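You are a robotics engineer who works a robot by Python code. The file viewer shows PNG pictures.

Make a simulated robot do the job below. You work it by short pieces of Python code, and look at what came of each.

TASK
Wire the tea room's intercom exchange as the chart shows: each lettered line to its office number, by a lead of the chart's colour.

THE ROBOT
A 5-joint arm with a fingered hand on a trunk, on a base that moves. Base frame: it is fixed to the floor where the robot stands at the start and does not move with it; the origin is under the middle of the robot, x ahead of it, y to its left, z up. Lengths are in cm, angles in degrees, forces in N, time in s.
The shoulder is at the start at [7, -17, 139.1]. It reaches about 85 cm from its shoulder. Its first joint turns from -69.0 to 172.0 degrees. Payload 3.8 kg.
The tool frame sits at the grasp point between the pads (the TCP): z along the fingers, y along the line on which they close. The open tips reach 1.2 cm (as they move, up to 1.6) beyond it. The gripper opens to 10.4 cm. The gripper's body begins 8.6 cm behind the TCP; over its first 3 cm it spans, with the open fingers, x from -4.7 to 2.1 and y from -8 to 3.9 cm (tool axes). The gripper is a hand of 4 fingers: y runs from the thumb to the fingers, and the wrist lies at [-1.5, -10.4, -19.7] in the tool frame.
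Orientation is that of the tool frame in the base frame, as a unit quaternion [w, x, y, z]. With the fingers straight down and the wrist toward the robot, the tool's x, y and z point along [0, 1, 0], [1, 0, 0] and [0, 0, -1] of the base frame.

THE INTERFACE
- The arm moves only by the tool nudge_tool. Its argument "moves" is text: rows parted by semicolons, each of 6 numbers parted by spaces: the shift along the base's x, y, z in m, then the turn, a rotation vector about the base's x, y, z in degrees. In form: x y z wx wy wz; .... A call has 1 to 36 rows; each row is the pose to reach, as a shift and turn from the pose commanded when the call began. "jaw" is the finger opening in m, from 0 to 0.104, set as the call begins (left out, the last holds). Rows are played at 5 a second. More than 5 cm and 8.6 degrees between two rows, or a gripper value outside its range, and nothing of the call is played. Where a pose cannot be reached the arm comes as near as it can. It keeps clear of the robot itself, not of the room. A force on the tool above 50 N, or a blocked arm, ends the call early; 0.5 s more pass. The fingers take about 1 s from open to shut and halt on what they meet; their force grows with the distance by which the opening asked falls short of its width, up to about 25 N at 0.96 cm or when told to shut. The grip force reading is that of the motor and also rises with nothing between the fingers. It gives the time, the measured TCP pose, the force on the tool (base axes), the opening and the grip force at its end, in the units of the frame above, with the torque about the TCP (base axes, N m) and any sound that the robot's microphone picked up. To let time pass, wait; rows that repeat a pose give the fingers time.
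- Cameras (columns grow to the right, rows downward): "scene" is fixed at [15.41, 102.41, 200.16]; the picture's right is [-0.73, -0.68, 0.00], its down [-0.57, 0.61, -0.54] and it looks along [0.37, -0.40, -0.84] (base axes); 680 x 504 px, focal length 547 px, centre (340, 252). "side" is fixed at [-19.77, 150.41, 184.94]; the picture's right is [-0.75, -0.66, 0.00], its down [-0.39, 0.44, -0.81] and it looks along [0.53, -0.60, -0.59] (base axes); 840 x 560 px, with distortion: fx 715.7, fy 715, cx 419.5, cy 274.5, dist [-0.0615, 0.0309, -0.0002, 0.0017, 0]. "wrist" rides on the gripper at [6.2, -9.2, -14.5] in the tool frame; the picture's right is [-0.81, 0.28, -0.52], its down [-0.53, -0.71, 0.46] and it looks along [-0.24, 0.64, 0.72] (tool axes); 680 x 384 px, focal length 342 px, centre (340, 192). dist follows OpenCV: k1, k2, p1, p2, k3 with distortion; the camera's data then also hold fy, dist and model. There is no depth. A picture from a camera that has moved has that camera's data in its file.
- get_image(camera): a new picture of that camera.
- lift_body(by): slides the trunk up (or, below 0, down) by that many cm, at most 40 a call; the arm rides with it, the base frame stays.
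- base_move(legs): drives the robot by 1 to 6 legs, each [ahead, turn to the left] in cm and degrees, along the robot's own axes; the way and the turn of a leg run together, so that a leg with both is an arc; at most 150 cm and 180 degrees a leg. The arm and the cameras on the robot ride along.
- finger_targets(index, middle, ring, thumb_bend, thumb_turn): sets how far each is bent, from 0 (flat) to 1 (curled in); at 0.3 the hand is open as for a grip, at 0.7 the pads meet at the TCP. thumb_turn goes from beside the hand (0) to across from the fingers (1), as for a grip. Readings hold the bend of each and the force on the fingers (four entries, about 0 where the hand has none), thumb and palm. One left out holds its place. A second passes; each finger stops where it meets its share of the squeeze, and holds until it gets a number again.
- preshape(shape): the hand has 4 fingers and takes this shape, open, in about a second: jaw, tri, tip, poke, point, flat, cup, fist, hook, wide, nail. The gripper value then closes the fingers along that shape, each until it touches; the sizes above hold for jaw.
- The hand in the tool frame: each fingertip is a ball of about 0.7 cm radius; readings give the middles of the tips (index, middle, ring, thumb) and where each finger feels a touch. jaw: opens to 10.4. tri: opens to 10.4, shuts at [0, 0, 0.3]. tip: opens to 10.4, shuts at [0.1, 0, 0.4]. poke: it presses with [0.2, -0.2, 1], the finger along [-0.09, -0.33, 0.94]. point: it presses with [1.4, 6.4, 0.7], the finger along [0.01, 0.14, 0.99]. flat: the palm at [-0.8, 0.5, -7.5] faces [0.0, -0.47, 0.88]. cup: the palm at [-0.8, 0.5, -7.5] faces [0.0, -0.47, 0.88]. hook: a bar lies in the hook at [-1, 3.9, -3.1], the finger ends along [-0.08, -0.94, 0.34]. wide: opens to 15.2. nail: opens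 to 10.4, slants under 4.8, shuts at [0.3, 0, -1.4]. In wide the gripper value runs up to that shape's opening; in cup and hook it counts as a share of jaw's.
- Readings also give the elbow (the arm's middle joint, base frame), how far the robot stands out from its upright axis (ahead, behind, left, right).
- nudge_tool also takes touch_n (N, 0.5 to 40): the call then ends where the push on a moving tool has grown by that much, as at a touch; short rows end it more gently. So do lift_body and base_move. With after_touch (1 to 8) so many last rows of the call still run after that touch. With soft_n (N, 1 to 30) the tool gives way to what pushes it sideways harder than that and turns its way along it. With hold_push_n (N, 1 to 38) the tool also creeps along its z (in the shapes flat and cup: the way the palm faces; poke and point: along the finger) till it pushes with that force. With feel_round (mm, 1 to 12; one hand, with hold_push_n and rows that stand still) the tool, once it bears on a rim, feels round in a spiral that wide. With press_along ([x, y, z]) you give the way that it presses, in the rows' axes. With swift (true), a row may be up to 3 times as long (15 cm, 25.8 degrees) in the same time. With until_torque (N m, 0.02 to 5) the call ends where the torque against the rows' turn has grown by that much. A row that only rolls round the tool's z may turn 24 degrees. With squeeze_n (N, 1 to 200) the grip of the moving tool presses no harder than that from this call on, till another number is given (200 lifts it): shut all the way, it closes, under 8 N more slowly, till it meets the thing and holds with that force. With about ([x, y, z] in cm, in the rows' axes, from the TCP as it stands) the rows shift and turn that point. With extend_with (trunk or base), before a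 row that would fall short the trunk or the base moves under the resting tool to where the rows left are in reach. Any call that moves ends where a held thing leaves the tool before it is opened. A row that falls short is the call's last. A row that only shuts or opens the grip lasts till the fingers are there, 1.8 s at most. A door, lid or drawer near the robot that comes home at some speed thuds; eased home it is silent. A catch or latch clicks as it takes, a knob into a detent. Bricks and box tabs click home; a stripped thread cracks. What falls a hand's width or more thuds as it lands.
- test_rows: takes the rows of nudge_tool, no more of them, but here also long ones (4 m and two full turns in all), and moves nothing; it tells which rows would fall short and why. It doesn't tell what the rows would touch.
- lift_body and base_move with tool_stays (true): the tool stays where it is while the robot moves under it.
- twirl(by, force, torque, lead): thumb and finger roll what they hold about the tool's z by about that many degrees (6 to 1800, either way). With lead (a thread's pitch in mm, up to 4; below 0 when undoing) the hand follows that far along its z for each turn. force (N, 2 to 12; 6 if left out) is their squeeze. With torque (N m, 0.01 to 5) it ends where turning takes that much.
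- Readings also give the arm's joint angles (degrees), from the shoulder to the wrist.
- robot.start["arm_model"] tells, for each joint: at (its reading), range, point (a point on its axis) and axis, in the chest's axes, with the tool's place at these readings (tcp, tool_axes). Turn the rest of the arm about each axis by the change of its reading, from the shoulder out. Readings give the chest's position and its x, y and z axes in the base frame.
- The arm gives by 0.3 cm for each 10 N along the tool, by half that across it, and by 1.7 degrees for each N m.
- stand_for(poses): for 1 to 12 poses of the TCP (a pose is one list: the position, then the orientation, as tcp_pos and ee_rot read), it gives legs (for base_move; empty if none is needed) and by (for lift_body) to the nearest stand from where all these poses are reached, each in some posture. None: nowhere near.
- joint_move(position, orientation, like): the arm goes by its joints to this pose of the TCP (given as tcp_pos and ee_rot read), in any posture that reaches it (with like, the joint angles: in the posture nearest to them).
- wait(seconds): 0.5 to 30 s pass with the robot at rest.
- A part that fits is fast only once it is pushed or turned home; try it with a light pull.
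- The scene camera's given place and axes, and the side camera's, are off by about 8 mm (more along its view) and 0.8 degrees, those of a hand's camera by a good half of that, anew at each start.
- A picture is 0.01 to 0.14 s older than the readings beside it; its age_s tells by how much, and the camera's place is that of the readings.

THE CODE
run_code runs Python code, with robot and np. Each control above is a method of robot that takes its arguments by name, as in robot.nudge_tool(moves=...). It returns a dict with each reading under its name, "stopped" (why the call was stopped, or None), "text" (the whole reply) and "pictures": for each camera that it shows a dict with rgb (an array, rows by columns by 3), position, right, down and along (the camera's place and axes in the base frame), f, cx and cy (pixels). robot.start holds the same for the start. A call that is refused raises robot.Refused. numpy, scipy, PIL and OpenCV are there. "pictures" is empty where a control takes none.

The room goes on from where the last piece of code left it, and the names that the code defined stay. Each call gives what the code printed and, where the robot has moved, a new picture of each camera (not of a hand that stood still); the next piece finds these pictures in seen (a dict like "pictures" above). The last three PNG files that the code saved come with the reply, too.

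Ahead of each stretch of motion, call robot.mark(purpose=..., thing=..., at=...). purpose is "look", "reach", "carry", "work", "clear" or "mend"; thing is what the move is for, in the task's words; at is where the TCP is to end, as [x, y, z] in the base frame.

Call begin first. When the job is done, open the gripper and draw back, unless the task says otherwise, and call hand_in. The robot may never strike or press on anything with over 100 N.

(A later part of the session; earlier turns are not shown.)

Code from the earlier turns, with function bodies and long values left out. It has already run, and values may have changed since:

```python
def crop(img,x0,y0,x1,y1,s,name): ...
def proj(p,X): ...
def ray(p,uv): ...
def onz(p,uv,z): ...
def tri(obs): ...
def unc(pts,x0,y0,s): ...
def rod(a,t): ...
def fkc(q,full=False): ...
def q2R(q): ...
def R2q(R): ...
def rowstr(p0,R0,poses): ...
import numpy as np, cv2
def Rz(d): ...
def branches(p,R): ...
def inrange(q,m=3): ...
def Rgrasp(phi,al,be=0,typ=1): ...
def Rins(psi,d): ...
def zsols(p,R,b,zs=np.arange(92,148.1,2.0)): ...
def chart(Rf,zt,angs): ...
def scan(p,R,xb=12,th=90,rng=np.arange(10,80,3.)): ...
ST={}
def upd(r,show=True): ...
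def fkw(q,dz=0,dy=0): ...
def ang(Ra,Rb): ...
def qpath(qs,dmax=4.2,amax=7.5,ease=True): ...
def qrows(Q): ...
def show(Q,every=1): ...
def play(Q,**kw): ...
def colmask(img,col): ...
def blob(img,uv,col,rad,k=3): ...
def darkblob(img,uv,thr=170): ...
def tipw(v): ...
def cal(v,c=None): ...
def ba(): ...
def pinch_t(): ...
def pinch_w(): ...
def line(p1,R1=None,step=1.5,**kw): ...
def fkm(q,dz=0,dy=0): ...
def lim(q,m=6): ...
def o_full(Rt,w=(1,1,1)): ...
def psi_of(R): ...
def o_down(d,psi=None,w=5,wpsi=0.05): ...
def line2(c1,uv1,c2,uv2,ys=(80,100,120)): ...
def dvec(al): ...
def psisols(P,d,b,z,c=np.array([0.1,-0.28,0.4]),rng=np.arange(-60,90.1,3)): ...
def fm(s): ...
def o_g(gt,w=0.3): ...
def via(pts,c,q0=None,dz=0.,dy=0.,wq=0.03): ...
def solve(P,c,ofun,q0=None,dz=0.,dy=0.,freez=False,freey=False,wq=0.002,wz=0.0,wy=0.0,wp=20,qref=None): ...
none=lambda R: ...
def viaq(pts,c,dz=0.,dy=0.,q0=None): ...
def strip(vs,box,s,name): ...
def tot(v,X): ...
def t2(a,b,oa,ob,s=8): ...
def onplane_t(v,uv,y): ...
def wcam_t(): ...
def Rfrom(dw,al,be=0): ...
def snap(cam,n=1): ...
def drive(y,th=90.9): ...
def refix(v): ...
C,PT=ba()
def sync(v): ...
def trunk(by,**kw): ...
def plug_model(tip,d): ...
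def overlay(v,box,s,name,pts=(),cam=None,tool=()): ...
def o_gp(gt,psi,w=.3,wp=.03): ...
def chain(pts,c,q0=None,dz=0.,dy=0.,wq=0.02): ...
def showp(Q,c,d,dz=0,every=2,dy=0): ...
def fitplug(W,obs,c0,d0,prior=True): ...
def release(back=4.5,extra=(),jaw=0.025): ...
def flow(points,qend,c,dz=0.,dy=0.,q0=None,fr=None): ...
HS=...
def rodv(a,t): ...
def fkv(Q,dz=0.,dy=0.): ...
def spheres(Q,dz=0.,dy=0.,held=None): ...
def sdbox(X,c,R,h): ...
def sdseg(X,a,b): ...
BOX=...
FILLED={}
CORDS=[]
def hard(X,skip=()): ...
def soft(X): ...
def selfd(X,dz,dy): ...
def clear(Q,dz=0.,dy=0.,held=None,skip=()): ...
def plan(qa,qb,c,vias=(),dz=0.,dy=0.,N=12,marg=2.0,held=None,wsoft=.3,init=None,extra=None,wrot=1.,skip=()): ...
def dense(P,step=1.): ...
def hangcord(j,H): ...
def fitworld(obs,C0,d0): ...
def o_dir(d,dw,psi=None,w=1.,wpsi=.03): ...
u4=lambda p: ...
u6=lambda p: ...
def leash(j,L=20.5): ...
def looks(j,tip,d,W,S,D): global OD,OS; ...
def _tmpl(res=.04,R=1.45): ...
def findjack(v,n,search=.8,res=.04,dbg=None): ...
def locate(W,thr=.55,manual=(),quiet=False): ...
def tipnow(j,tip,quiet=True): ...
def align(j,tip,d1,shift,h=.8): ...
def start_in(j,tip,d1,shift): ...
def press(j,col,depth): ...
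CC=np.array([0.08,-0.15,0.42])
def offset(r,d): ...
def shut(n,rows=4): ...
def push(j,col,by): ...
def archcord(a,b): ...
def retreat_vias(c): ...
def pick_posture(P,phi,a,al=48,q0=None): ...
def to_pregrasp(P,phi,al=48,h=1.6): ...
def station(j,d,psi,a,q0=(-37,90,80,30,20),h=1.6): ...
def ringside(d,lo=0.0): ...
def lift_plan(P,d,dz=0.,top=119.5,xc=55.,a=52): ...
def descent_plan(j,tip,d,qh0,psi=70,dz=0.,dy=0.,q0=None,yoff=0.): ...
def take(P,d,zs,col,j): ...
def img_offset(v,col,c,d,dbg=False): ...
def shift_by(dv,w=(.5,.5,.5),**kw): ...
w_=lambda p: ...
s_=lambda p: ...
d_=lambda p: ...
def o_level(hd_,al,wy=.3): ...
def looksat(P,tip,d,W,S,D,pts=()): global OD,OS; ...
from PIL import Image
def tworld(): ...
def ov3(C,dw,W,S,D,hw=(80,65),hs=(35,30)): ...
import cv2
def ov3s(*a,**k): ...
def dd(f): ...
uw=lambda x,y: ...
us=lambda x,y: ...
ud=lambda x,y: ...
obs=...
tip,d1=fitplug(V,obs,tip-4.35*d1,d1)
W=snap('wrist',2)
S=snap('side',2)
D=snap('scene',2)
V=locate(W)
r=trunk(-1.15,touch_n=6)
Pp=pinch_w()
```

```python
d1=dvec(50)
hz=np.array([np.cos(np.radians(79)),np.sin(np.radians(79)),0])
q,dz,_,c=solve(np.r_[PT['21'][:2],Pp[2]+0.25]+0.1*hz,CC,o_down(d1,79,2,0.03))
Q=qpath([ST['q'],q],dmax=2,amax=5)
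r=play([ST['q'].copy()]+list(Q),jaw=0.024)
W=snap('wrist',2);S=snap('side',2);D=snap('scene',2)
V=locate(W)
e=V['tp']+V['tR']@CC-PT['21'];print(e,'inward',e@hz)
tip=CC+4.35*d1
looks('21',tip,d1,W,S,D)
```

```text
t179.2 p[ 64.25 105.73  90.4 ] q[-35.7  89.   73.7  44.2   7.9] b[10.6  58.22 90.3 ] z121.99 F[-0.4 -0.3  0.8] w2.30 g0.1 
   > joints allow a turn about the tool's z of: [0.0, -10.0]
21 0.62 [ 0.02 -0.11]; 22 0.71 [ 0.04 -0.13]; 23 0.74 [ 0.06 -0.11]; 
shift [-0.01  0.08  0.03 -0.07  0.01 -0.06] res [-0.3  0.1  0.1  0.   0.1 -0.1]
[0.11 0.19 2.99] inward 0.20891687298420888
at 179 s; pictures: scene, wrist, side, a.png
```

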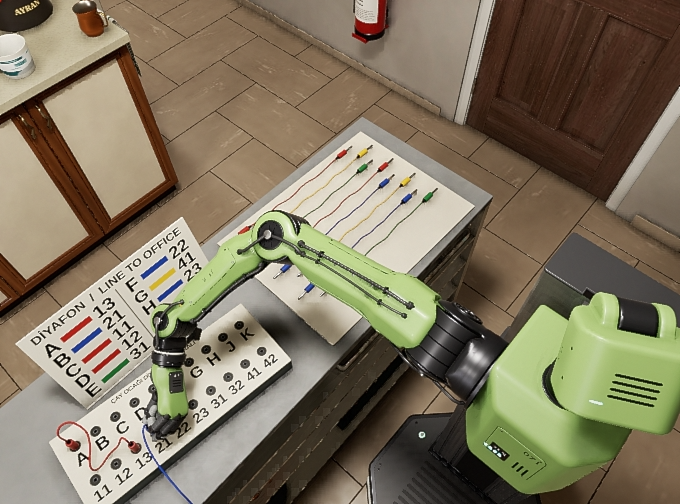

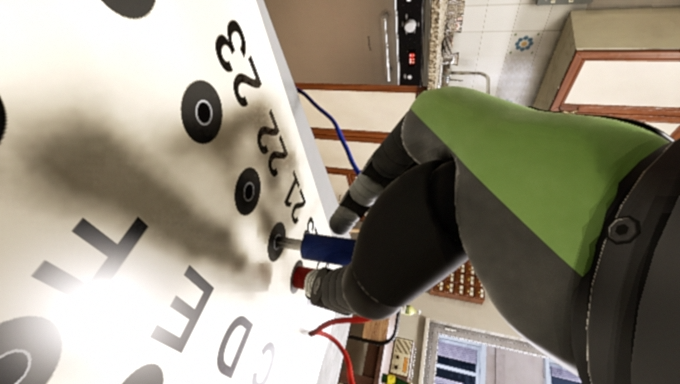

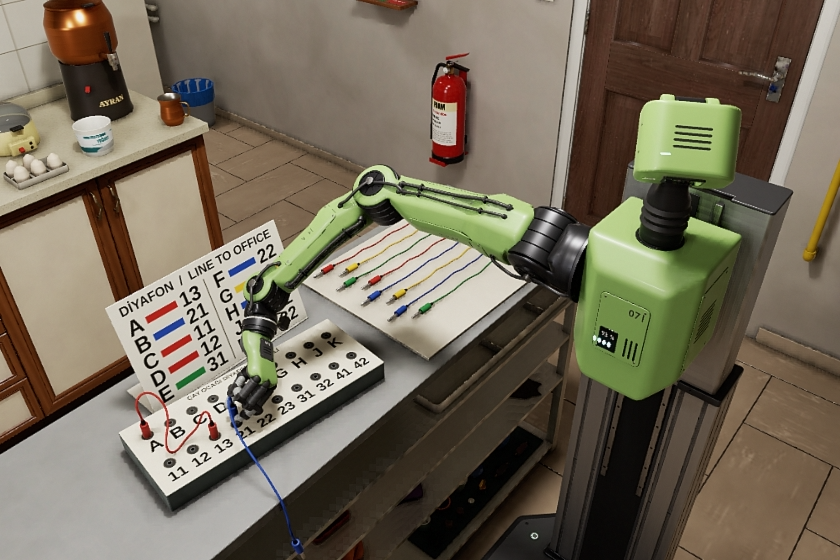

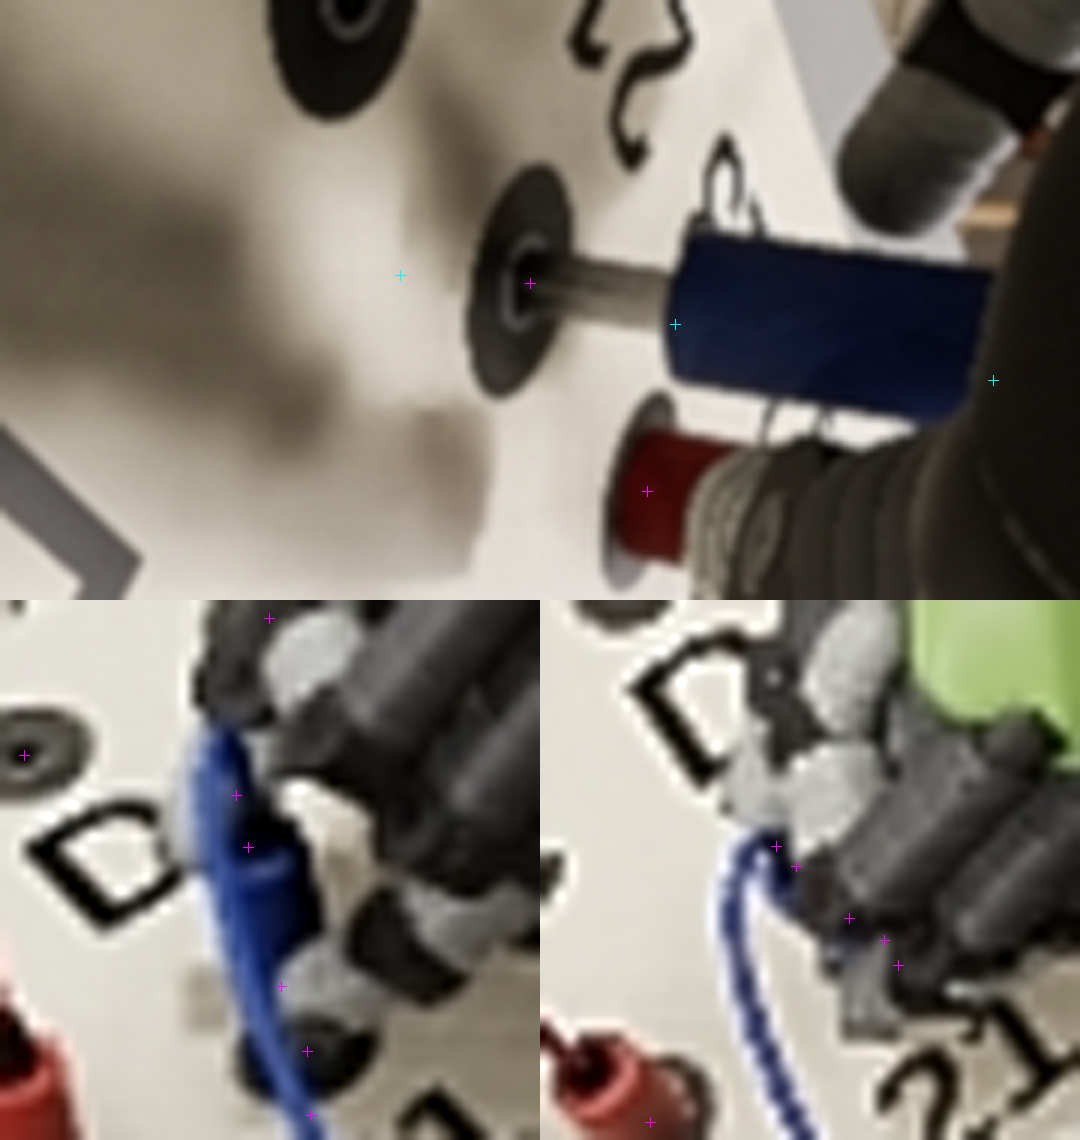

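```python
r=shut(16,5);print(offset(r,d1))
ok=push('21','blue',2.35)
W=snap('wrist',2);S=snap('side',2);D=snap('scene',2)
looks('21',tip,d1,W,S,D)
```

```text
t181.1 p[ 64.23 105.75  90.39] q[-35.7  88.9  73.7  44.2   7.8] b[10.6  58.22 90.3 ] z121.99 F[-1.2  0.4 -1.3] w1.01 g16.2 
   > mean force: [-0.56, 0.36, 0.43]
   > touch: [[0.1, 0.73, 0.37], -, -, [0.08, -0.81, 0.35]]
   > joints allow a turn about the tool's z of: [0.0, -10.0]
0.1304925897554697
t183.2 p[ 64.13 105.61  88.52] q[-35.7  89.4  73.6  44.2   7.9] b[10.6  58.22 90.3 ] z119.70 F[-1.8 -1.2 12.9] w1.02 g16.0 
   > touch: [[0.1, 0.67, 0.35], -, -, [-0.13, -0.82, 0.21]]
   > heard: snap
t184.0 p[ 64.18 105.71  88.8 ] q[-36.1  89.1  73.9  43.6   7.7] b[10.6  58.23 90.3 ] z120.59 F[-1.5  1.4 -0.5] w1.00 g16.2 
   > touch: [[0.09, 0.74, 0.43], -, -, [0.08, -0.72, 0.33]]
pull 0.5 N
at 184 s; pictures: scene, wrist, side, a.png
```

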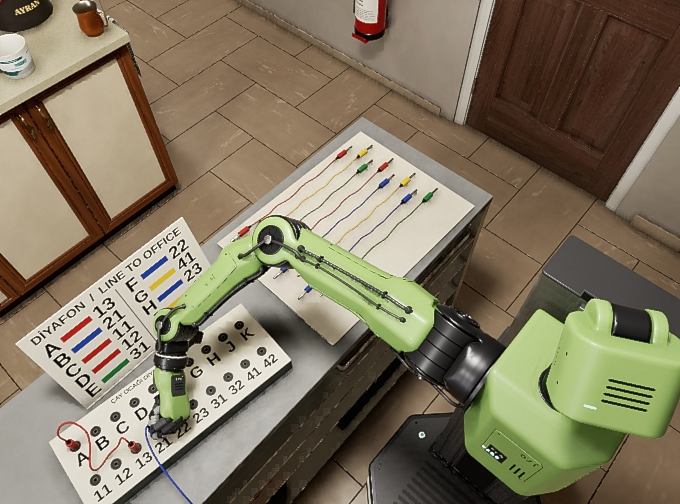

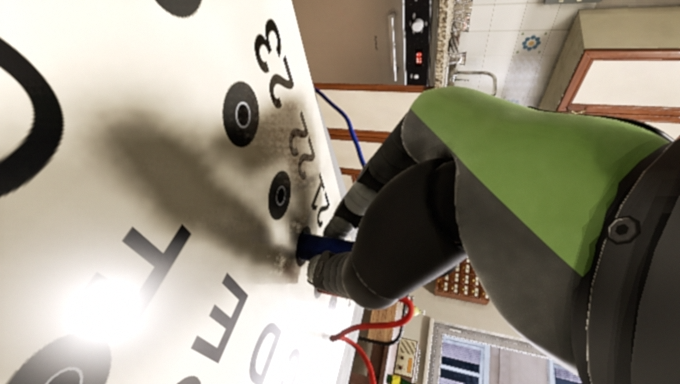

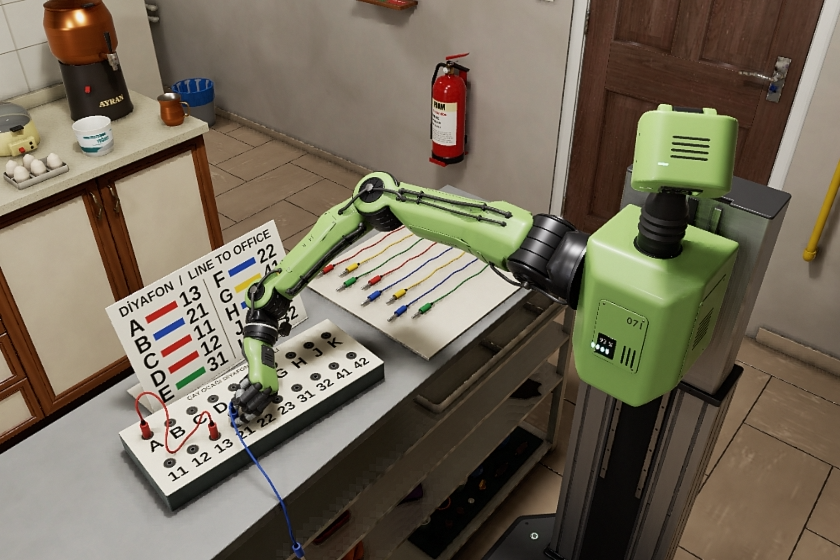

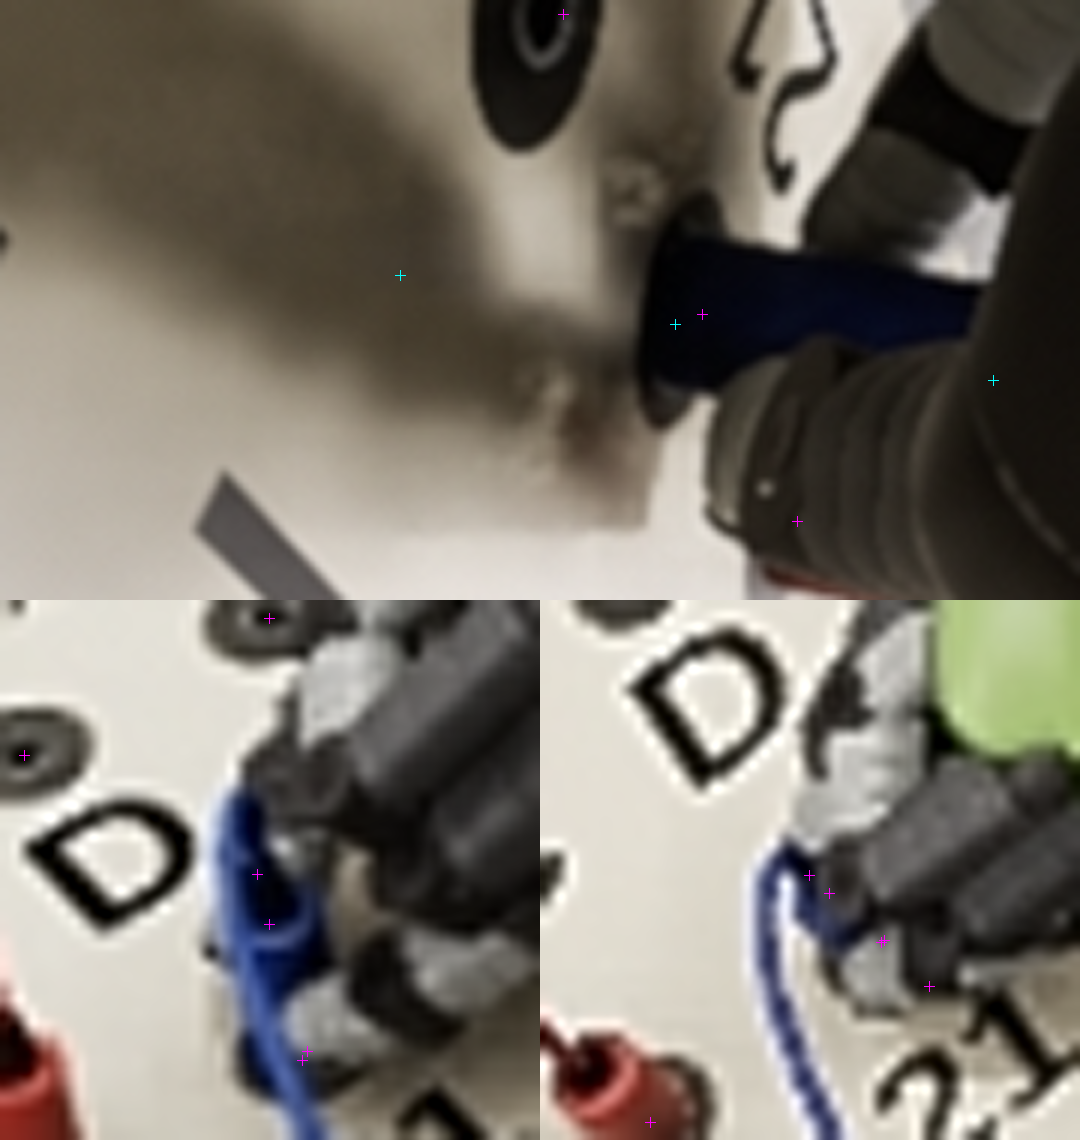

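```python
dd(hangcord);dd(retreat_vias);dd(leash);dd(soft);dd(archcord);dd(psi_of);dd(Rins)
crop(S['rgb'],215,385,335,560,6,'a.png')
print(len(CORDS),FILLED)
```

```text
PT j binary_su =J np array + NULL|self 48.3 H 1 binary_su 83.0 build_lis call =e, e J - build_lis (1, 1, 0) list_exte * =u, u np linalg norm + NULL|self u call /= =u 
 dense + NULL J build_lis (0, 0, 4.2) list_exte + J, u 0.7 * + build_lis (0, 0, 6.5) list_exte + J, u 3 * + build_lis (0, 0, 8) list_exte + J, u 6 * + build_lis (0, 0, 6.8) list_exte + e np array + NULL|self H call build_lis (0, 0, 3) list_exte + build_lis call return_va

 ST 'p' binary_su ST 'R' binary_su c @ + =P ST 'R' binary_su None None build_sli 2 build_tup binary_su =z 1 P, z 1.8 * - 3 build_tup 2 P, z 3.8 * - 2 build_tup build_lis return_va
L A 
 PT j binary_su build_lis (0, 0, 4.2) list_exte + =A 
 A L build_tup <code object <lambda> at 0x7f6ac19de6b0, file "code67", line 4> make_func closure return_va copy_free np maximum + NULL|self 0 np linalg norm + NULL|self P A - build_lis (1, 1, 0) list_exte * -1 ('axis',) call_kw L - call None None build_sli 1 None build_sli build_tup binary_su 2 * return_va

 CORDS to_bool to L1 np full + NULL|self X shape None -1 binary_sl 99.0 call return_va 
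 np concatenate + NULL|self CORDS call =P np sqrt + NULL|self np maximum + NULL|self X, X * sum + NULL|self -1 call (Ellipsis, None) binary_su P, P * sum + NULL|self -1 call + 2 X * P T @ - min + NULL|self -1 call 1e-09 call call 0.2 - return_va

 PT a binary_su PT b binary_su =B, A B, A - =u np linalg norm + NULL|self u call =L, u L /= =u np array + NULL|self build_lis (0, 0, 1.0) list_exte call =up 
 dense + NULL A, up 4.2 * + A, up 7 * + u 0.5 * + A, up 9 * + u 2.5 * + A, B + 2 / up 6 * + B, up 9 * + u 2.5 * - B, up 7 * + u 0.5 * - B, up 4.2 * + build_lis call return_va
np degrees + NULL|self np arctan2 + NULL|self R (1, 2) binary_su R (0, 2) binary_su call call return_va

 np array d float call =d, d np linalg norm + NULL|self d call /= =d np array build_lis (0, 0, 1.0) list_exte call =z, z d, z d @ * - =e, e np linalg norm + NULL|self e call /= =e 
 np array np cos np radians psi call call np sin np radians psi call call 0 build_lis call =E np array build_lis (0, 0, -1.0) list_exte call =G 
 np array E, G np cross E, G call build_lis call T np array e, d np cross e, d call build_lis call @ return_va
1 {'13': 'red', 'A': 'red', '21': 'blue'}
at 184 s; pictures: a.png
```

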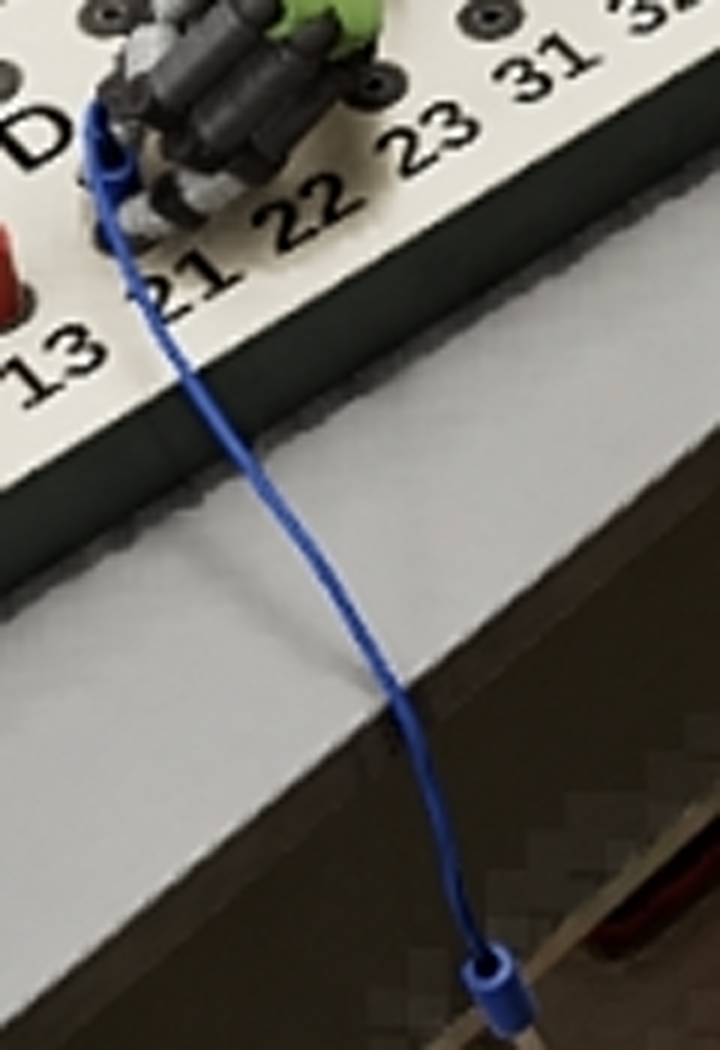

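```python
def onx(v,uv,x):
    c=cal(v);rr=ray(c,uv);o=np.array(c['position'])
    rr=np.array(rr).reshape(-1,3)[-1]
    return o+rr*(x-o[0])/rr[0]
E=onz(cal(S),unc([(400,695)],215,385,6)[0],82.55);print(E)
for x in (45,46,47): print(onx(S,unc([(500,988)],215,385,6)[0],x))
H=onx(S,unc([(500,988)],215,385,6)[0],45.9)
dH=np.array([-0.17,0.03,-0.985]);dH/=np.linalg.norm(dH)
print(ST['cp'],ST['b'])
for dy in (0,4,8,12):
  for dz in (-4,0,4,8,12):
    out=[]
    q,_,_,c=solve(H,CC,o_dir(dvec(50),dH,30,1,0.01),q0=(-23,25,124,-50,-27),dz=dz,dy=dy)
    s='H %s psi %.0f c %.2f cl %s'%(np.round(q).astype(int),psi_of(fkm(q,dz,dy)[1]),c,clear([q],dz,dy)[0])
    for q0 in ((-25,100,80,10,30),(19,53,87,-81,2)):
        q,_,_,c=solve(PT['B']+[0,0,1.5],CC,o_down(dvec(50),None,2),q0=q0,dz=dz-4.9+0,dy=dy)
        s+=' | B %s psi %.0f c %.2f cl %s'%(np.round(q).astype(int),psi_of(fkm(q,dz,dy)[1]),c,clear([q],dz-4.9,dy)[::3])
    print(dy,dz,s)
```

```text
[[ 48.11 109.37  82.55]]
[ 45.   109.88  71.7 ]
[ 46.   109.26  69.95]
[ 47.   108.64  68.2 ]
[ 10.61  58.55 120.59] [10.6  58.23 90.3 ]
0 -4 H [ -8  26 103 -40 -21] psi 34 c 0.00 cl 0.89 | B [-34 104  80  -1  47] psi 34 c 0.00 cl (0.61, -0.1) | B [ 30  48  81 -73 -15] psi -12 c 0.00 cl (0.29, -0.5)
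0 0 H [ -8  23  95 -31 -24] psi 35 c 0.00 cl 0.85 | B [-12  73  82  -7  13] psi 39 c 481.94 cl (-0.44, -0.5) | B [ 26  47  79 -67 -13] psi -10 c 0.00 cl (0.43, -0.5)
0 4 H [ -6  21  86 -23 -27] psi 36 c 0.01 cl 0.82 | B [ 22  46  76 -60 -12] psi -7 c 0.02 cl (0.61, -0.5) | B [ 22  46  76 -60 -12] psi -7 c 0.00 cl (0.61, -0.5)
0 8 H [ -4  19  75 -14 -30] psi 37 c 0.01 cl 0.81 | B [ 19  45  73 -52 -13] psi -3 c 0.02 cl (0.61, -0.4) | B [ 19  45  73 -52 -13] psi -3 c 0.00 cl (0.61, -0.4)
0 12 H [  0  16  62  -5 -33] psi 37 c 0.02 cl 0.81 | B [ 17  43  67 -43 -14] psi 0 c 0.02 cl (0.61, -0.4) | B [ 17  43  67 -43 -14] psi 0 c 0.00 cl (0.61, -0.4)
4 -4 H [-17  30 108 -36 -17] psi 37 c 0.00 cl 0.8 | B [-30  96  62  43  24] psi 64 c 0.00 cl (0.61, 0.0) | B [ 24  52  87 -80  -7] psi -18 c 0.00 cl (-0.1, -0.5)
4 0 H [-16  27 100 -28 -21] psi 38 c 0.01 cl 0.77 | B [-31  92  69  27  25] psi 55 c 0.00 cl (0.61, -0.3) | B [ 19  51  86 -74  -5] psi -15 c 0.00 cl (0.07, -0.5)
4 4 H [-14  23  91 -20 -25] psi 39 c 0.01 cl 0.76 | B [-26  82  81   1  23] psi 40 c 58.26 cl (0.71, -0.3) | B [ 15  50  84 -66  -3] psi -12 c 0.00 cl (0.3, -0.5)
4 8 H [-11  21  81 -12 -28] psi 39 c 0.01 cl 0.76 | B [ 11  49  81 -57  -3] psi -7 c 0.02 cl (0.61, -0.5) | B [ 11  49  81 -57  -3] psi -7 c 0.00 cl (0.61, -0.5)
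4 12 H [ -7  18  69  -4 -31] psi 39 c 0.01 cl 0.76 | B [  8  48  77 -47  -5] psi -2 c 0.02 cl (0.61, -0.3) | B [  8  48  77 -47  -5] psi -2 c 0.00 cl (0.61, -0.3)
8 -4 H [-27  38 112 -26 -13] psi 45 c 0.01 cl 0.6 | B [-32  95  53  62  16] psi 76 c 0.01 cl (0.61, 0.4) | B [ 19  55  92 -88   1] psi -26 c 0.00 cl (-0.52, -0.3)
8 0 H [-24  32 104 -21 -18] psi 44 c 0.01 cl 0.64 | B [-33  91  58  52  15] psi 70 c 0.01 cl (0.61, 0.2) | B [ 14  55  91 -81   4] psi -22 c 0.00 cl (-0.35, -0.4)
8 4 H [-21  27  95 -15 -23] psi 43 c 0.01 cl 0.66 | B [-33  87  64  38  16] psi 62 c 0.00 cl (0.61, -0.1) | B [  8  54  90 -73   6] psi -18 c 0.00 cl (-0.08, -0.5)
8 8 H [-18  23  85  -9 -27] psi 42 c 0.01 cl 0.69 | B [-31  81  74  17  18] psi 47 c 0.00 cl (0.61, -0.3) | B [  3  54  88 -62   6] psi -11 c 0.00 cl (0.33, -0.5)
8 12 H [-14  20  74  -2 -30] psi 41 c 0.02 cl 0.71 | B [ -2  53  84 -49   5] psi -3 c 0.01 cl (0.61, -0.4) | B [ -2  53  84 -49   5] psi -3 c 0.00 cl (0.61, -0.4)
12 -4 H [-39  50 108  -2 -10] psi 64 c 0.07 cl -3.9 | B [-35  94  46  76   9] psi 85 c 0.01 cl (0.5, 0.8) | B [ 16  58  95 -96   9] psi -35 c 0.00 cl (-0.85, -0.5)
12 0 H [-33  38 105 -10 -16] psi 53 c 0.03 cl -0.97 | B [-35  91  51  68   8] psi 80 c 0.01 cl (0.61, 0.6) | B [ 10  58  95 -89  12] psi -31 c 0.00 cl (-0.77, -0.3)
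12 4 H [-29  30  97  -8 -21] psi 48 c 0.02 cl 0.29 | B [-35  87  56  57   8] psi 73 c 0.01 cl (0.61, 0.3) | B [  3  57  94 -81  15] psi -26 c 0.00 cl (-0.54, -0.3)
12 8 H [-25  25  88  -4 -25] psi 45 c 0.02 cl 0.6 | B [-34  82  61  44   9] psi 65 c 0.00 cl (0.61, 0.0) | B [ -4  58  93 -69  17] psi -17 c 0.00 cl (-0.06, -0.5)
12 12 H [-21  21  77   2 -29] psi 44 c 0.02 cl 0.64 | B [-32  76  68  28   9] psi 53 c 0.00 cl (0.61, -0.3) | B [-18  64  91 -45  20] psi 1 c 0.02 cl (0.61, -0.5)
at 184 s; pictures: none, as the robot has not moved
```

```python
def clr(Q,dz=0,dy=0,held=None,skip=()):
    X,rr,p,R=spheres(np.array(Q),dz,dy,held)
    o={}
    for k,b in BOX.items():
        Dm=(sdbox(X,*b)-rr)[:,2:]
        if held is not None: Dm=np.delete(Dm,len(HS)-2,1)
        i=np.unravel_index(Dm.argmin(),Dm.shape);o[k]=(round(float(Dm.min()),1),int(i[0]),int(i[1])+2)
    for n in FILLED:
        if n in skip: continue
        Dm=sdseg(X,PT[n]+[0,0,.5],PT[n]+[0,0,3.6])-.72-rr
        if Dm.min()<1.5:
            i=np.unravel_index(Dm.argmin(),Dm.shape);o[n]=(round(float(Dm.min()),1),int(i[0]),int(i[1]))
    Dm=soft(X)-rr;i=np.unravel_index(Dm.argmin(),Dm.shape);o['soft']=(round(float(Dm.min()),1),int(i[0]),int(i[1]))
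    return {k:v for k,v in o.items() if v[0]<4}
for dy,dz in ((4,0),(6,0),(8,0),(8,4)):
    q,_,_,c=solve(PT['B']+[0,0,1.5],CC,o_down(dvec(50),None,2),q0=(-30,95,65,30,20),dz=dz-4.9,dy=dy)
    print(dy,dz,np.round(q),round(psi_of(fkm(q,dz,dy)[1])),clr([q],dz-4.9,dy))
    q,_,_,c=solve(H,CC,o_dir(dvec(50),dH,30,1,0.01),q0=(-23,25,124,-50,-27),dz=dz,dy=dy)
    print('   H',np.round(q),round(psi_of(fkm(q,dz,dy)[1])),clr([q],dz,dy))
dd(plan)
```

```text
4 0 [-31.  92.  69.  27.  25.] 55 {'panel': (2.0, 0, 2), 'soft': (-0.3, 0, 9)}
   H [-16.  27. 100. -28. -21.] 38 {'table': (1.3, 0, 4)}
6 0 [-32.  92.  63.  42.  19.] 64 {'panel': (2.0, 0, 2), 'soft': (0.0, 0, 9)}
   H [-20.  29. 102. -25. -20.] 41 {'table': (1.1, 0, 4)}
8 0 [-33.  91.  58.  52.  15.] 70 {'panel': (2.0, 0, 2), 'soft': (0.2, 0, 9)}
   H [-24.  32. 104. -21. -18.] 44 {'table': (1.0, 0, 4)}
8 4 [-33.  87.  64.  38.  16.] 62 {'panel': (2.0, 0, 2), 'soft': (-0.1, 0, 9)}
   H [-21.  27.  95. -15. -23.] 43 {'table': (1.0, 0, 4)}
qa qb c vias dz dy held wsoft extra wrot skip M mg res_batch 
 np array + NULL|self qa float call =qa np array + NULL|self qb float call =qb 2 N * 1 + =M 
 np linspace + NULL|self 0 1 N 1 + call =t, init to L1 qa qb qa - t None None build_sli None build_tup binary_su * + to L6 np array + NULL|self range + NULL 5 call get_iter j swap build_lis swap get_iter to L4 =j np interp + NULL|self t np linspace + NULL|self 0 1 len + NULL init call call np array + NULL|self init call None None build_sli j build_tup binary_su call list_appe to L3 end_for pop_top swap =j call T =Qi 
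 spheres + NULL np array + NULL|self qa qb build_lis call dz dy held call unpack_se =X =r =p =R hard + NULL X skip call r - =De np linspace + NULL|self 0 1 M call None None build_sli None build_tup binary_su N * 0.6 * =ramp 
 np minimum + NULL|self marg np minimum + NULL|self De 0 binary_su 0.1 - ramp + De 1 binary_su 0.1 - ramp None None -1 build_sli binary_su + call call =mg 
 M c dy dz extra held mg qa qb skip vias wrot wsoft build_tup <code object res_batch at 0x55af13c84eb0, file "<string>", line 47> make_func closure =res_batch 
 res_batch build_tup <code object jac at 0x7f6ac1967930, file "<string>", line 56> make_func closure =jac 
 np tile + NULL|self QLO N 1 - call =lo np tile + NULL|self QHI N 1 - call =hi 
 least_squares + NULL res_batch build_tup <code object <lambda> at 0x7f6ac114b4b0, file "<string>", line 59> make_func closure np clip + NULL|self Qi 1 -1 binary_sl ravel + NULL|self call lo 0.01 + hi 0.01 - call jac lo hi build_tup 40 0.001 ('jac', 'bounds', 'max_nfev', 'ftol') call_kw =s 
 qa build_lis list + NULL s x reshape + NULL|self -1 5 call call + qb build_lis + return_va swap pop_top 
 swap =j reraise copy_free 
 len + NULL xs call =B np concatenate + NULL|self np tile + NULL|self qa B 1 1 build_tup call xs reshape + NULL|self B -1 5 call np tile + NULL|self qb B 1 1 build_tup call build_lis 1 call =K 
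 np zeros + NULL|self B M 5 build_tup call =F, K F None None build_sli None None 2 build_sli build_tup store_sub K None None build_sli 1 None build_sli build_tup binary_su K None None build_sli None -1 build_sli build_tup binary_su + 2 / F None None build_sli 1 None 2 build_sli build_tup store_sub 
 spheres + NULL F reshape + NULL|self -1 5 call dz dy held call unpack_se =X, r =p, R X reshape + NULL|self B M -1 3 call =X, R reshape + NULL|self B M 3 3 call =R, p reshape + NULL|self B M 3 call R c @ + =P 
 np diff + NULL|self K 1 ('axis',) call_kw WJ * 0.05 * np diff + NULL|self K 2 1 ('axis',) call_kw WJ * 0.08 * np diff + NULL|self P None None build_sli None None 2 build_sli build_tup binary_su 1 ('axis',) call_kw 0.18 * np diff + NULL|self P None None build_sli None None 2 build_sli build_tup binary_su 2 1 ('axis',) call_kw 0.25 * np diff + NULL|self R None None build_sli None None 2 build_sli build_tup binary_su 1 ('axis',) call_kw 3 * wrot * 
 np maximum + NULL|self 0 mg hard + NULL X skip call r - - call 3 * np maximum + NULL|self 0 1.0 soft + NULL X call r - - call wsoft * np maximum + NULL|self 0 2 selfd + NULL X None None build_sli None None build_sli None len + NULL HS call build_sli build_tup binary_su dz dy call r None len + NULL HS call binary_sl - - call 
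 build_lis =out 
 out vias get_iter i v w swap build_lis swap get_iter to L3 unpack_se =i, v =w, P None None build_sli 2 i * build_tup binary_su np array + NULL|self v call - np array + NULL|self w call * list_appe to L2 end_for pop_top swap =w =v =i += =out 
 extra to L5 out append + NULL|self extra P None None build_sli None None 2 build_sli build_tup binary_su R None None build_sli None None 2 build_sli build_tup binary_su call call pop_top 
 np concatenate + NULL|self out get_iter o swap build_lis swap get_iter to L8 =o, o reshape + NULL|self B -1 call list_appe to L7 end_for pop_top swap =o 1 call return_va swap pop_top 
 swap =w =v =i reraise swap pop_top 
 swap =o reraise copy_free 
 np r_ x build_lis x np eye + NULL|self len + NULL x call call 0.02 * + build_tup binary_su =xs res_batch xs call =r, r 1 None binary_sl r 0 binary_su - 0.02 / T return_va copy_free res_batch x None binary_su call 0 binary_su return_va
at 184 s; pictures: none, as the robot has not moved
```

```python
def plan_hang(j,H,dH,dy,dz=0.,back=7,al=50,q0=(-23,30,110,-30,-20),psi=35):
    qg,_,_,c=solve(H,CC,o_dir(dvec(al),dH,psi,1,0.01),q0=q0,dz=dz,dy=dy)
    p,R=fkm(qg,dz,dy)
    qp,_,_,c2=solve(H-back*R[:,2],CC,o_full(R,(.3,.3,.3)),q0=qg,dz=dz,dy=dy)
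    print('grasp',np.round(qg),'psi %.0f'%psi_of(R),round(c,2),clr([qg],dz,dy),'pre',np.round(qp),round(c2,2),clr([qp],dz,dy),clr([qp],dz,0))
    CORDS.append(hangcord(j,H))
    try:
        K=plan(ST['q'],qp,CC,vias=retreat_vias(CC),dz=0,N=14,marg=2.5,wsoft=1.0)
        Q=qpath(K,dmax=3.6)
        print(len(Q),clr(Q[3:]))
    finally: CORDS.pop()
    return Q,qg,qp
Q,qg,qp=plan_hang('21',H,dH,7)
showp(Q,CC,dvec(50))
```

```text
grasp [-22.  30. 103. -23. -19.] psi 42 0.0 {'table': (1.1, 0, 4)} pre [-29.  34. 120. -35. -15.] 0.47 {} {}
19 {'table': (2.7, 11, 4), 'panel': (2.4, 6, 5), '21': (1.1, 0, 1), 'soft': (-0.0, 8, 1)}
[-36  89  72  48  10] pinch [ 64.3 105.4  88.9] pin [-0.06 -0.02 -1.  ] g [ 0.75 -0.05  0.66] psi 82
[-35  89  67  60  22] pinch [ 63.7 103.3  90.6] pin [-0.27 -0.12 -0.95] g [ 0.62 -0.25  0.74] psi 95
[-32  88  73  59  33] pinch [ 58.6 104.   91.3] pin [-0.44 -0.19 -0.88] g [ 0.5  -0.4   0.77] psi 107
[-30  85  85  44  37] pinch [ 53.6 106.1  90.4] pin [-0.5  -0.16 -0.85] g [ 0.46 -0.44  0.77] psi 105
[-30  80  93  27  35] pinch [ 52.  107.5  88.1] pin [-0.51 -0.06 -0.86] g [ 0.48 -0.43  0.76] psi 94
[-26  72  99  10  29] pinch [ 52.2 109.1  86.7] pin [-0.45  0.09 -0.89] g [ 0.55 -0.41  0.72] psi 79
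[-20  59 107  -3  15] pinch [ 47.8 110.8  87.4] pin [-0.41  0.25 -0.88] g [ 0.63 -0.47  0.62] psi 74
[-23  48 115 -14   2] pinch [ 43.8 107.6  83.6] pin [-0.33  0.23 -0.92] g [ 0.66 -0.4   0.64] psi 67
[-27  40 118 -26  -8] pinch [ 42.8 102.9  78.6] pin [-0.25  0.11 -0.96] g [ 0.66 -0.24  0.71] psi 55
[-29  34 120 -35 -15] pinch [42.4 99.1 75.2] pin [-0.19 -0.02 -0.98] g [ 0.65 -0.1   0.76] psi 43
[-29  34 120 -35 -15] pinch [42.4 99.1 75.2] pin [-0.19 -0.02 -0.98] g [ 0.65 -0.1   0.76] psi 43
at 184 s; pictures: none, as the robot has not moved
```

```python
def plan_hang(j,H,dH,dy,dz=0.,back=7,al=50,q0=(-23,30,110,-30,-20),psi=35,N=14,ymax=None):
    qg,_,_,c=solve(H,CC,o_dir(dvec(al),dH,psi,1,0.01),q0=q0,dz=dz,dy=dy)
    p,R=fkm(qg,dz,dy)
    qp,_,_,c2=solve(H-back*R[:,2],CC,o_full(R,(.3,.3,.3)),q0=qg,dz=dz,dy=dy)
    print('grasp',np.round(qg),'psi %.0f'%psi_of(R),round(c,2),clr([qg],dz,dy),'pre',np.round(qp),round(c2,2),clr([qp],dz,dy),clr([qp],0,0))
    ym=(min(PT[j][1],H[1])-4.5) if ymax is None else ymax
    ex=lambda P,R: np.maximum(0,P[:,3:,1]-ym)*3
    CORDS.append(hangcord(j,H))
    try:
        K=plan(ST['q'],qp,CC,vias=retreat_vias(CC),dz=0,N=N,marg=2.5,wsoft=1.0,extra=ex)
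        Q=qpath(K,dmax=3.6)
        print(len(Q),clr(Q[3:]))
    finally: CORDS.pop()
    return Q,qg,qp
Q,qg,qp=plan_hang('21',H,dH,7)
showp(Q,CC,dvec(50))
```

```text
grasp [-22.  30. 103. -23. -19.] psi 42 0.0 {'table': (1.1, 0, 4)} pre [-29.  34. 120. -35. -15.] 0.47 {} {}
18 {'table': (2.5, 8, 5), 'panel': (2.9, 2, 4), 'soft': (2.7, 0, 9)}
[-36  90  72  48  10] pinch [ 64.3 105.3  88.9] pin [-0.05 -0.03 -1.  ] g [ 0.74 -0.04  0.67] psi 82
[-37  92  66  61  24] pinch [ 63.7 103.2  90.8] pin [-0.25 -0.17 -0.95] g [ 0.59 -0.22  0.77] psi 95
[-37  91  72  65  34] pinch [ 57.9 101.4  90.8] pin [-0.42 -0.31 -0.85] g [ 0.43 -0.38  0.82] psi 115
[-37  89  84  57  39] pinch [ 51.  101.2  89.7] pin [-0.52 -0.36 -0.78] g [ 0.33 -0.47  0.82] psi 126
[-37  84  96  40  39] pinch [ 45.6 101.2  86.7] pin [-0.58 -0.3  -0.76] g [ 0.31 -0.49  0.81] psi 121
[-37  75 106  22  32] pinch [ 42.7 101.2  84. ] pin [-0.59 -0.17 -0.79] g [ 0.36 -0.48  0.8 ] psi 108
[-36  63 112   5  21] pinch [ 42.1 101.2  81.3] pin [-0.52 -0.02 -0.85] g [ 0.46 -0.43  0.78] psi 89
[-34  50 117 -13   6] pinch [ 42.5 100.6  78.6] pin [-0.38  0.06 -0.92] g [ 0.57 -0.32  0.76] psi 68
[-30  37 120 -31 -11] pinch [42.5 99.4 75.9] pin [-0.23  0.01 -0.97] g [ 0.64 -0.15  0.76] psi 48
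[-29  34 120 -35 -15] pinch [42.4 99.1 75.2] pin [-0.19 -0.02 -0.98] g [ 0.65 -0.1   0.76] psi 43
at 184 s; pictures: none, as the robot has not moved
```

```python
robot.mark(purpose='reach',thing='blue lead, free plug',at=[float(x) for x in H])
r=play([ST['q'].copy()]*2+list(Q),jaw=0.028)
W1=snap('wrist',2)
r=drive(ST['b'][1]+7)
W2=snap('wrist',2);S=snap('side',3)
def hview(H,vs,h=(45,45),s=7):
    global HO
    ims=[];HO=[]
    for v in vs:
        u=proj(cal(v),H[None])[0];hh,ww=v['rgb'].shape[:2]
        k=1 if v['cam']=='wrist' else 2
        hx,hy=h[0]//k,h[1]//k
        x0=int(np.clip(u[0]-hx,0,ww-2*hx));y0=int(np.clip(u[1]-hy,0,hh-2*hy))
        im=cv2.resize(np.clip(v['rgb'],0,255).astype('uint8')[y0:y0+2*hy,x0:x0+2*hx],None,fx=s*k,fy=s*k,interpolation=cv2.INTER_CUBIC)
        im=(255*(im/255.)**0.7).astype('uint8')
        im=np.pad(im,((0,2*h[1]*s-im.shape[0]),(0,2*h[0]*s-im.shape[1]),(0,0)))
        HO.append((x0,y0,s*k,sum(i.shape[1] for i in ims)));ims.append(im)
    Image.fromarray(np.hstack(ims)).save('a.png')
def uh(i,x,y):
    x0,y0,s,off=HO[i];return unc([(x-off,y)],x0,y0,s)[0]
hview(H,[W1,W2,S])
```

```text
t189.6 p[42.1  99.14 75.61] q[-28.9  34.1 120.2 -34.9 -14.9] b[10.6  58.22 90.3 ] z120.55 F[0.4 0.2 0.4] w2.75 g0.1 
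   > joints allow a turn about the tool's z of: [0.0, 0.0]
t191.1 p[ 41.62 106.18  75.79] q[-28.9  34.3 120.2 -34.8 -14.7] b[10.72 65.16 91.6 ] z120.76 F[ 0.5 -0.6 -0.3] w2.75 g0.0
at 191 s; pictures: scene, wrist, side, a.png
```

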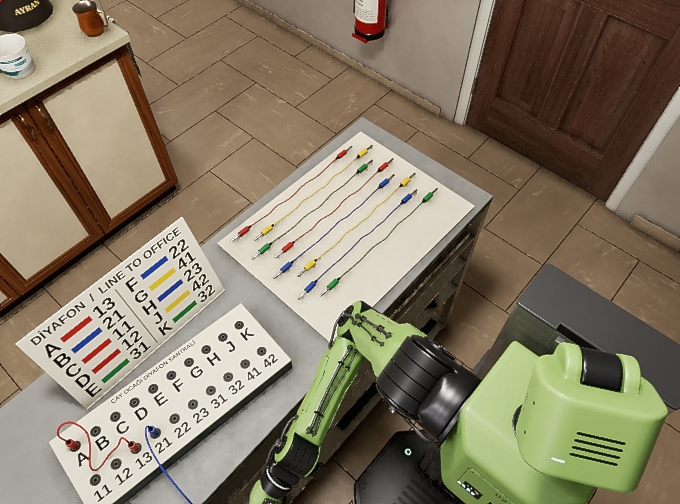

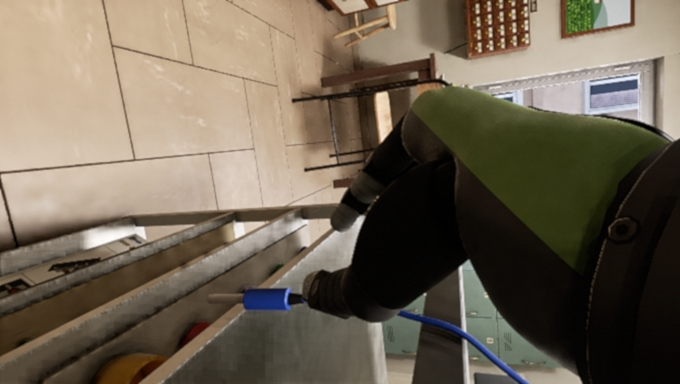

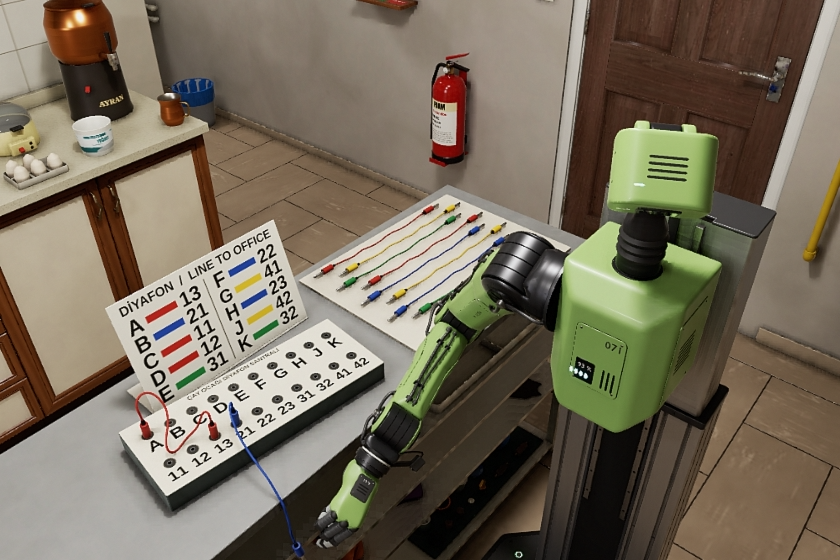

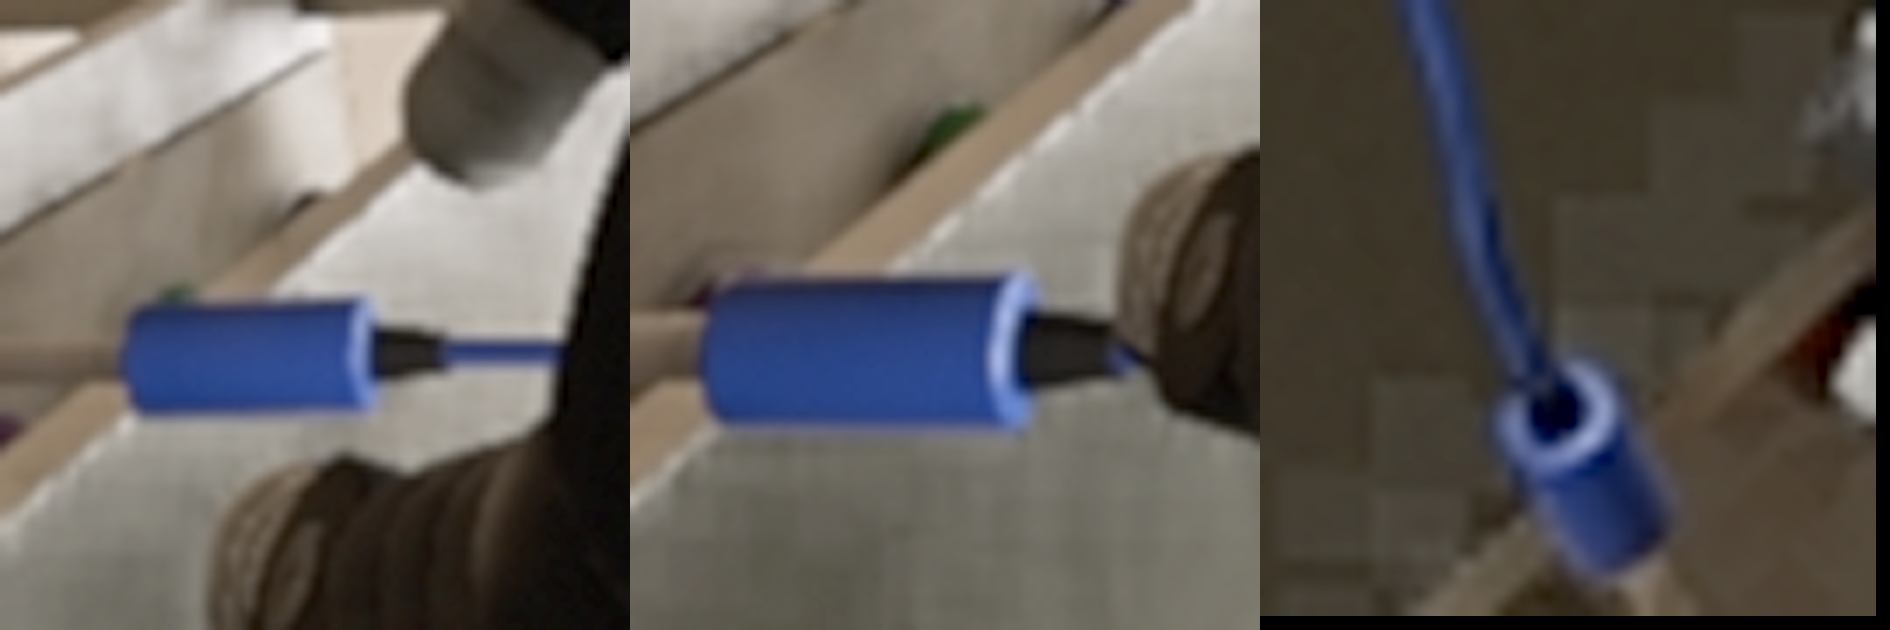

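```python
obs=[(W1,2.85,uh(0,140,361),0.6),(W1,5.85,uh(0,367,354),0.5),(W1,6.95,uh(0,445,353),0.6),
     (W2,2.85,uh(1,728,353),0.6),(W2,5.85,uh(1,1020,351),0.5),(W2,6.95,uh(1,1112,352),0.6),(W2,0.05,np.array([208.5,298.3]),0.8),
     (S,5.85,uh(2,1557,420),0.5),(S,2.85,uh(2,1620,535),0.8)]
H,dH=fitworld(obs,H,dH)
def solve_grasp(H,dH,al=50,deep=0.12,up=0.2):
    d=dvec(al)
    qg,_,_,c=solve(H-up*dH,CC,o_dir(d,dH,None,1),q0=ST['q'])
    p,R=fkm(qg);n=R@np.array([-d[2],0,d[0]])
    T=H-up*dH+deep*n
    qg,_,_,c=solve(T,CC,o_dir(d,dH,None,1),q0=qg)
    p,R=fkm(qg)
    qm,_,_,c2=solve(T-2.5*R[:,2],CC,o_full(R,(.3,.3,.3)),q0=qg)
    print(np.round(qg,1),'psi %.0f'%psi_of(R),round(c,3),R.T@dH,clr([qg]),np.round(qm,1))
    return qg,qm
qg,qm=solve_grasp(H,dH)
Q=qpath([ST['q'],qm,qg],dmax=1.6);showp(Q,CC,dvec(50),every=1)
```

```text
centre [ 46.24 109.18  69.22] dir [-0.04 -0.15 -0.99] sd [0.03 0.06 0.04 0.05 0.01 0.3 ] res [-0.1 -1.6  0.6 -1.1  2.4 -1.1 -1.1  0.3 -2.7  1.4  1.7  1.1  0.9  0.8 -0.1  1.7 -0.5  0.8 -0.6 -0.4  0.1]
[-16.6  26.6 104.2 -41.  -29. ] psi 25 0.0 [0.77 0.   0.64] {'table': (1.0, 0, 4)} [-18.1  26.4 109.9 -45.4 -28.9]
[-27  33 119 -37 -17] pinch [ 42.3 106.5  75. ] pin [-0.16 -0.03 -0.99] g [ 0.66 -0.07  0.75] psi 40
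[-24  30 117 -41 -22] pinch [ 43.  107.2  74. ] pin [-0.11 -0.07 -0.99] g [ 0.67 -0.    0.74] psi 35
[-21  28 115 -44 -26] pinch [ 43.6 107.9  73. ] pin [-0.08 -0.11 -0.99] g [0.68 0.05 0.73] psi 31
[-19  27 112 -45 -28] pinch [ 44.2 108.4  71.9] pin [-0.05 -0.14 -0.99] g [0.68 0.09 0.73] psi 27
[-18  26 109 -45 -29] pinch [ 45.1 108.6  70.9] pin [-0.05 -0.16 -0.99] g [0.68 0.12 0.73] psi 25
[-17  26 106 -43 -29] pinch [ 45.9 109.1  69.9] pin [-0.04 -0.16 -0.99] g [0.68 0.11 0.73] psi 25
[-17  27 104 -41 -29] pinch [ 46.4 109.3  69.4] pin [-0.04 -0.15 -0.99] g [0.68 0.11 0.72] psi 25
[-17  27 104 -41 -29] pinch [ 46.4 109.3  69.4] pin [-0.04 -0.15 -0.99] g [0.68 0.11 0.72] psi 25
at 191 s; pictures: none, as the robot has not moved
```

```python
r=play(qpath([ST['q'],qm],dmax=2.2))
W3=snap('wrist',3);S=snap('side',3)
hview(H,[W3,S],h=(75,45),s=6)
```

```text
t192.4 p[ 44.55 108.58  71.44] q[-18.   26.3 109.8 -45.3 -29.1] b[10.72 65.16 91.6 ] z120.68 F[-0.1  0.6 -1. ] w2.75 g0.2 
   > joints allow a turn about the tool's z of: [0.0, 0.0]
at 192 s; pictures: scene, wrist, side, a.png
```

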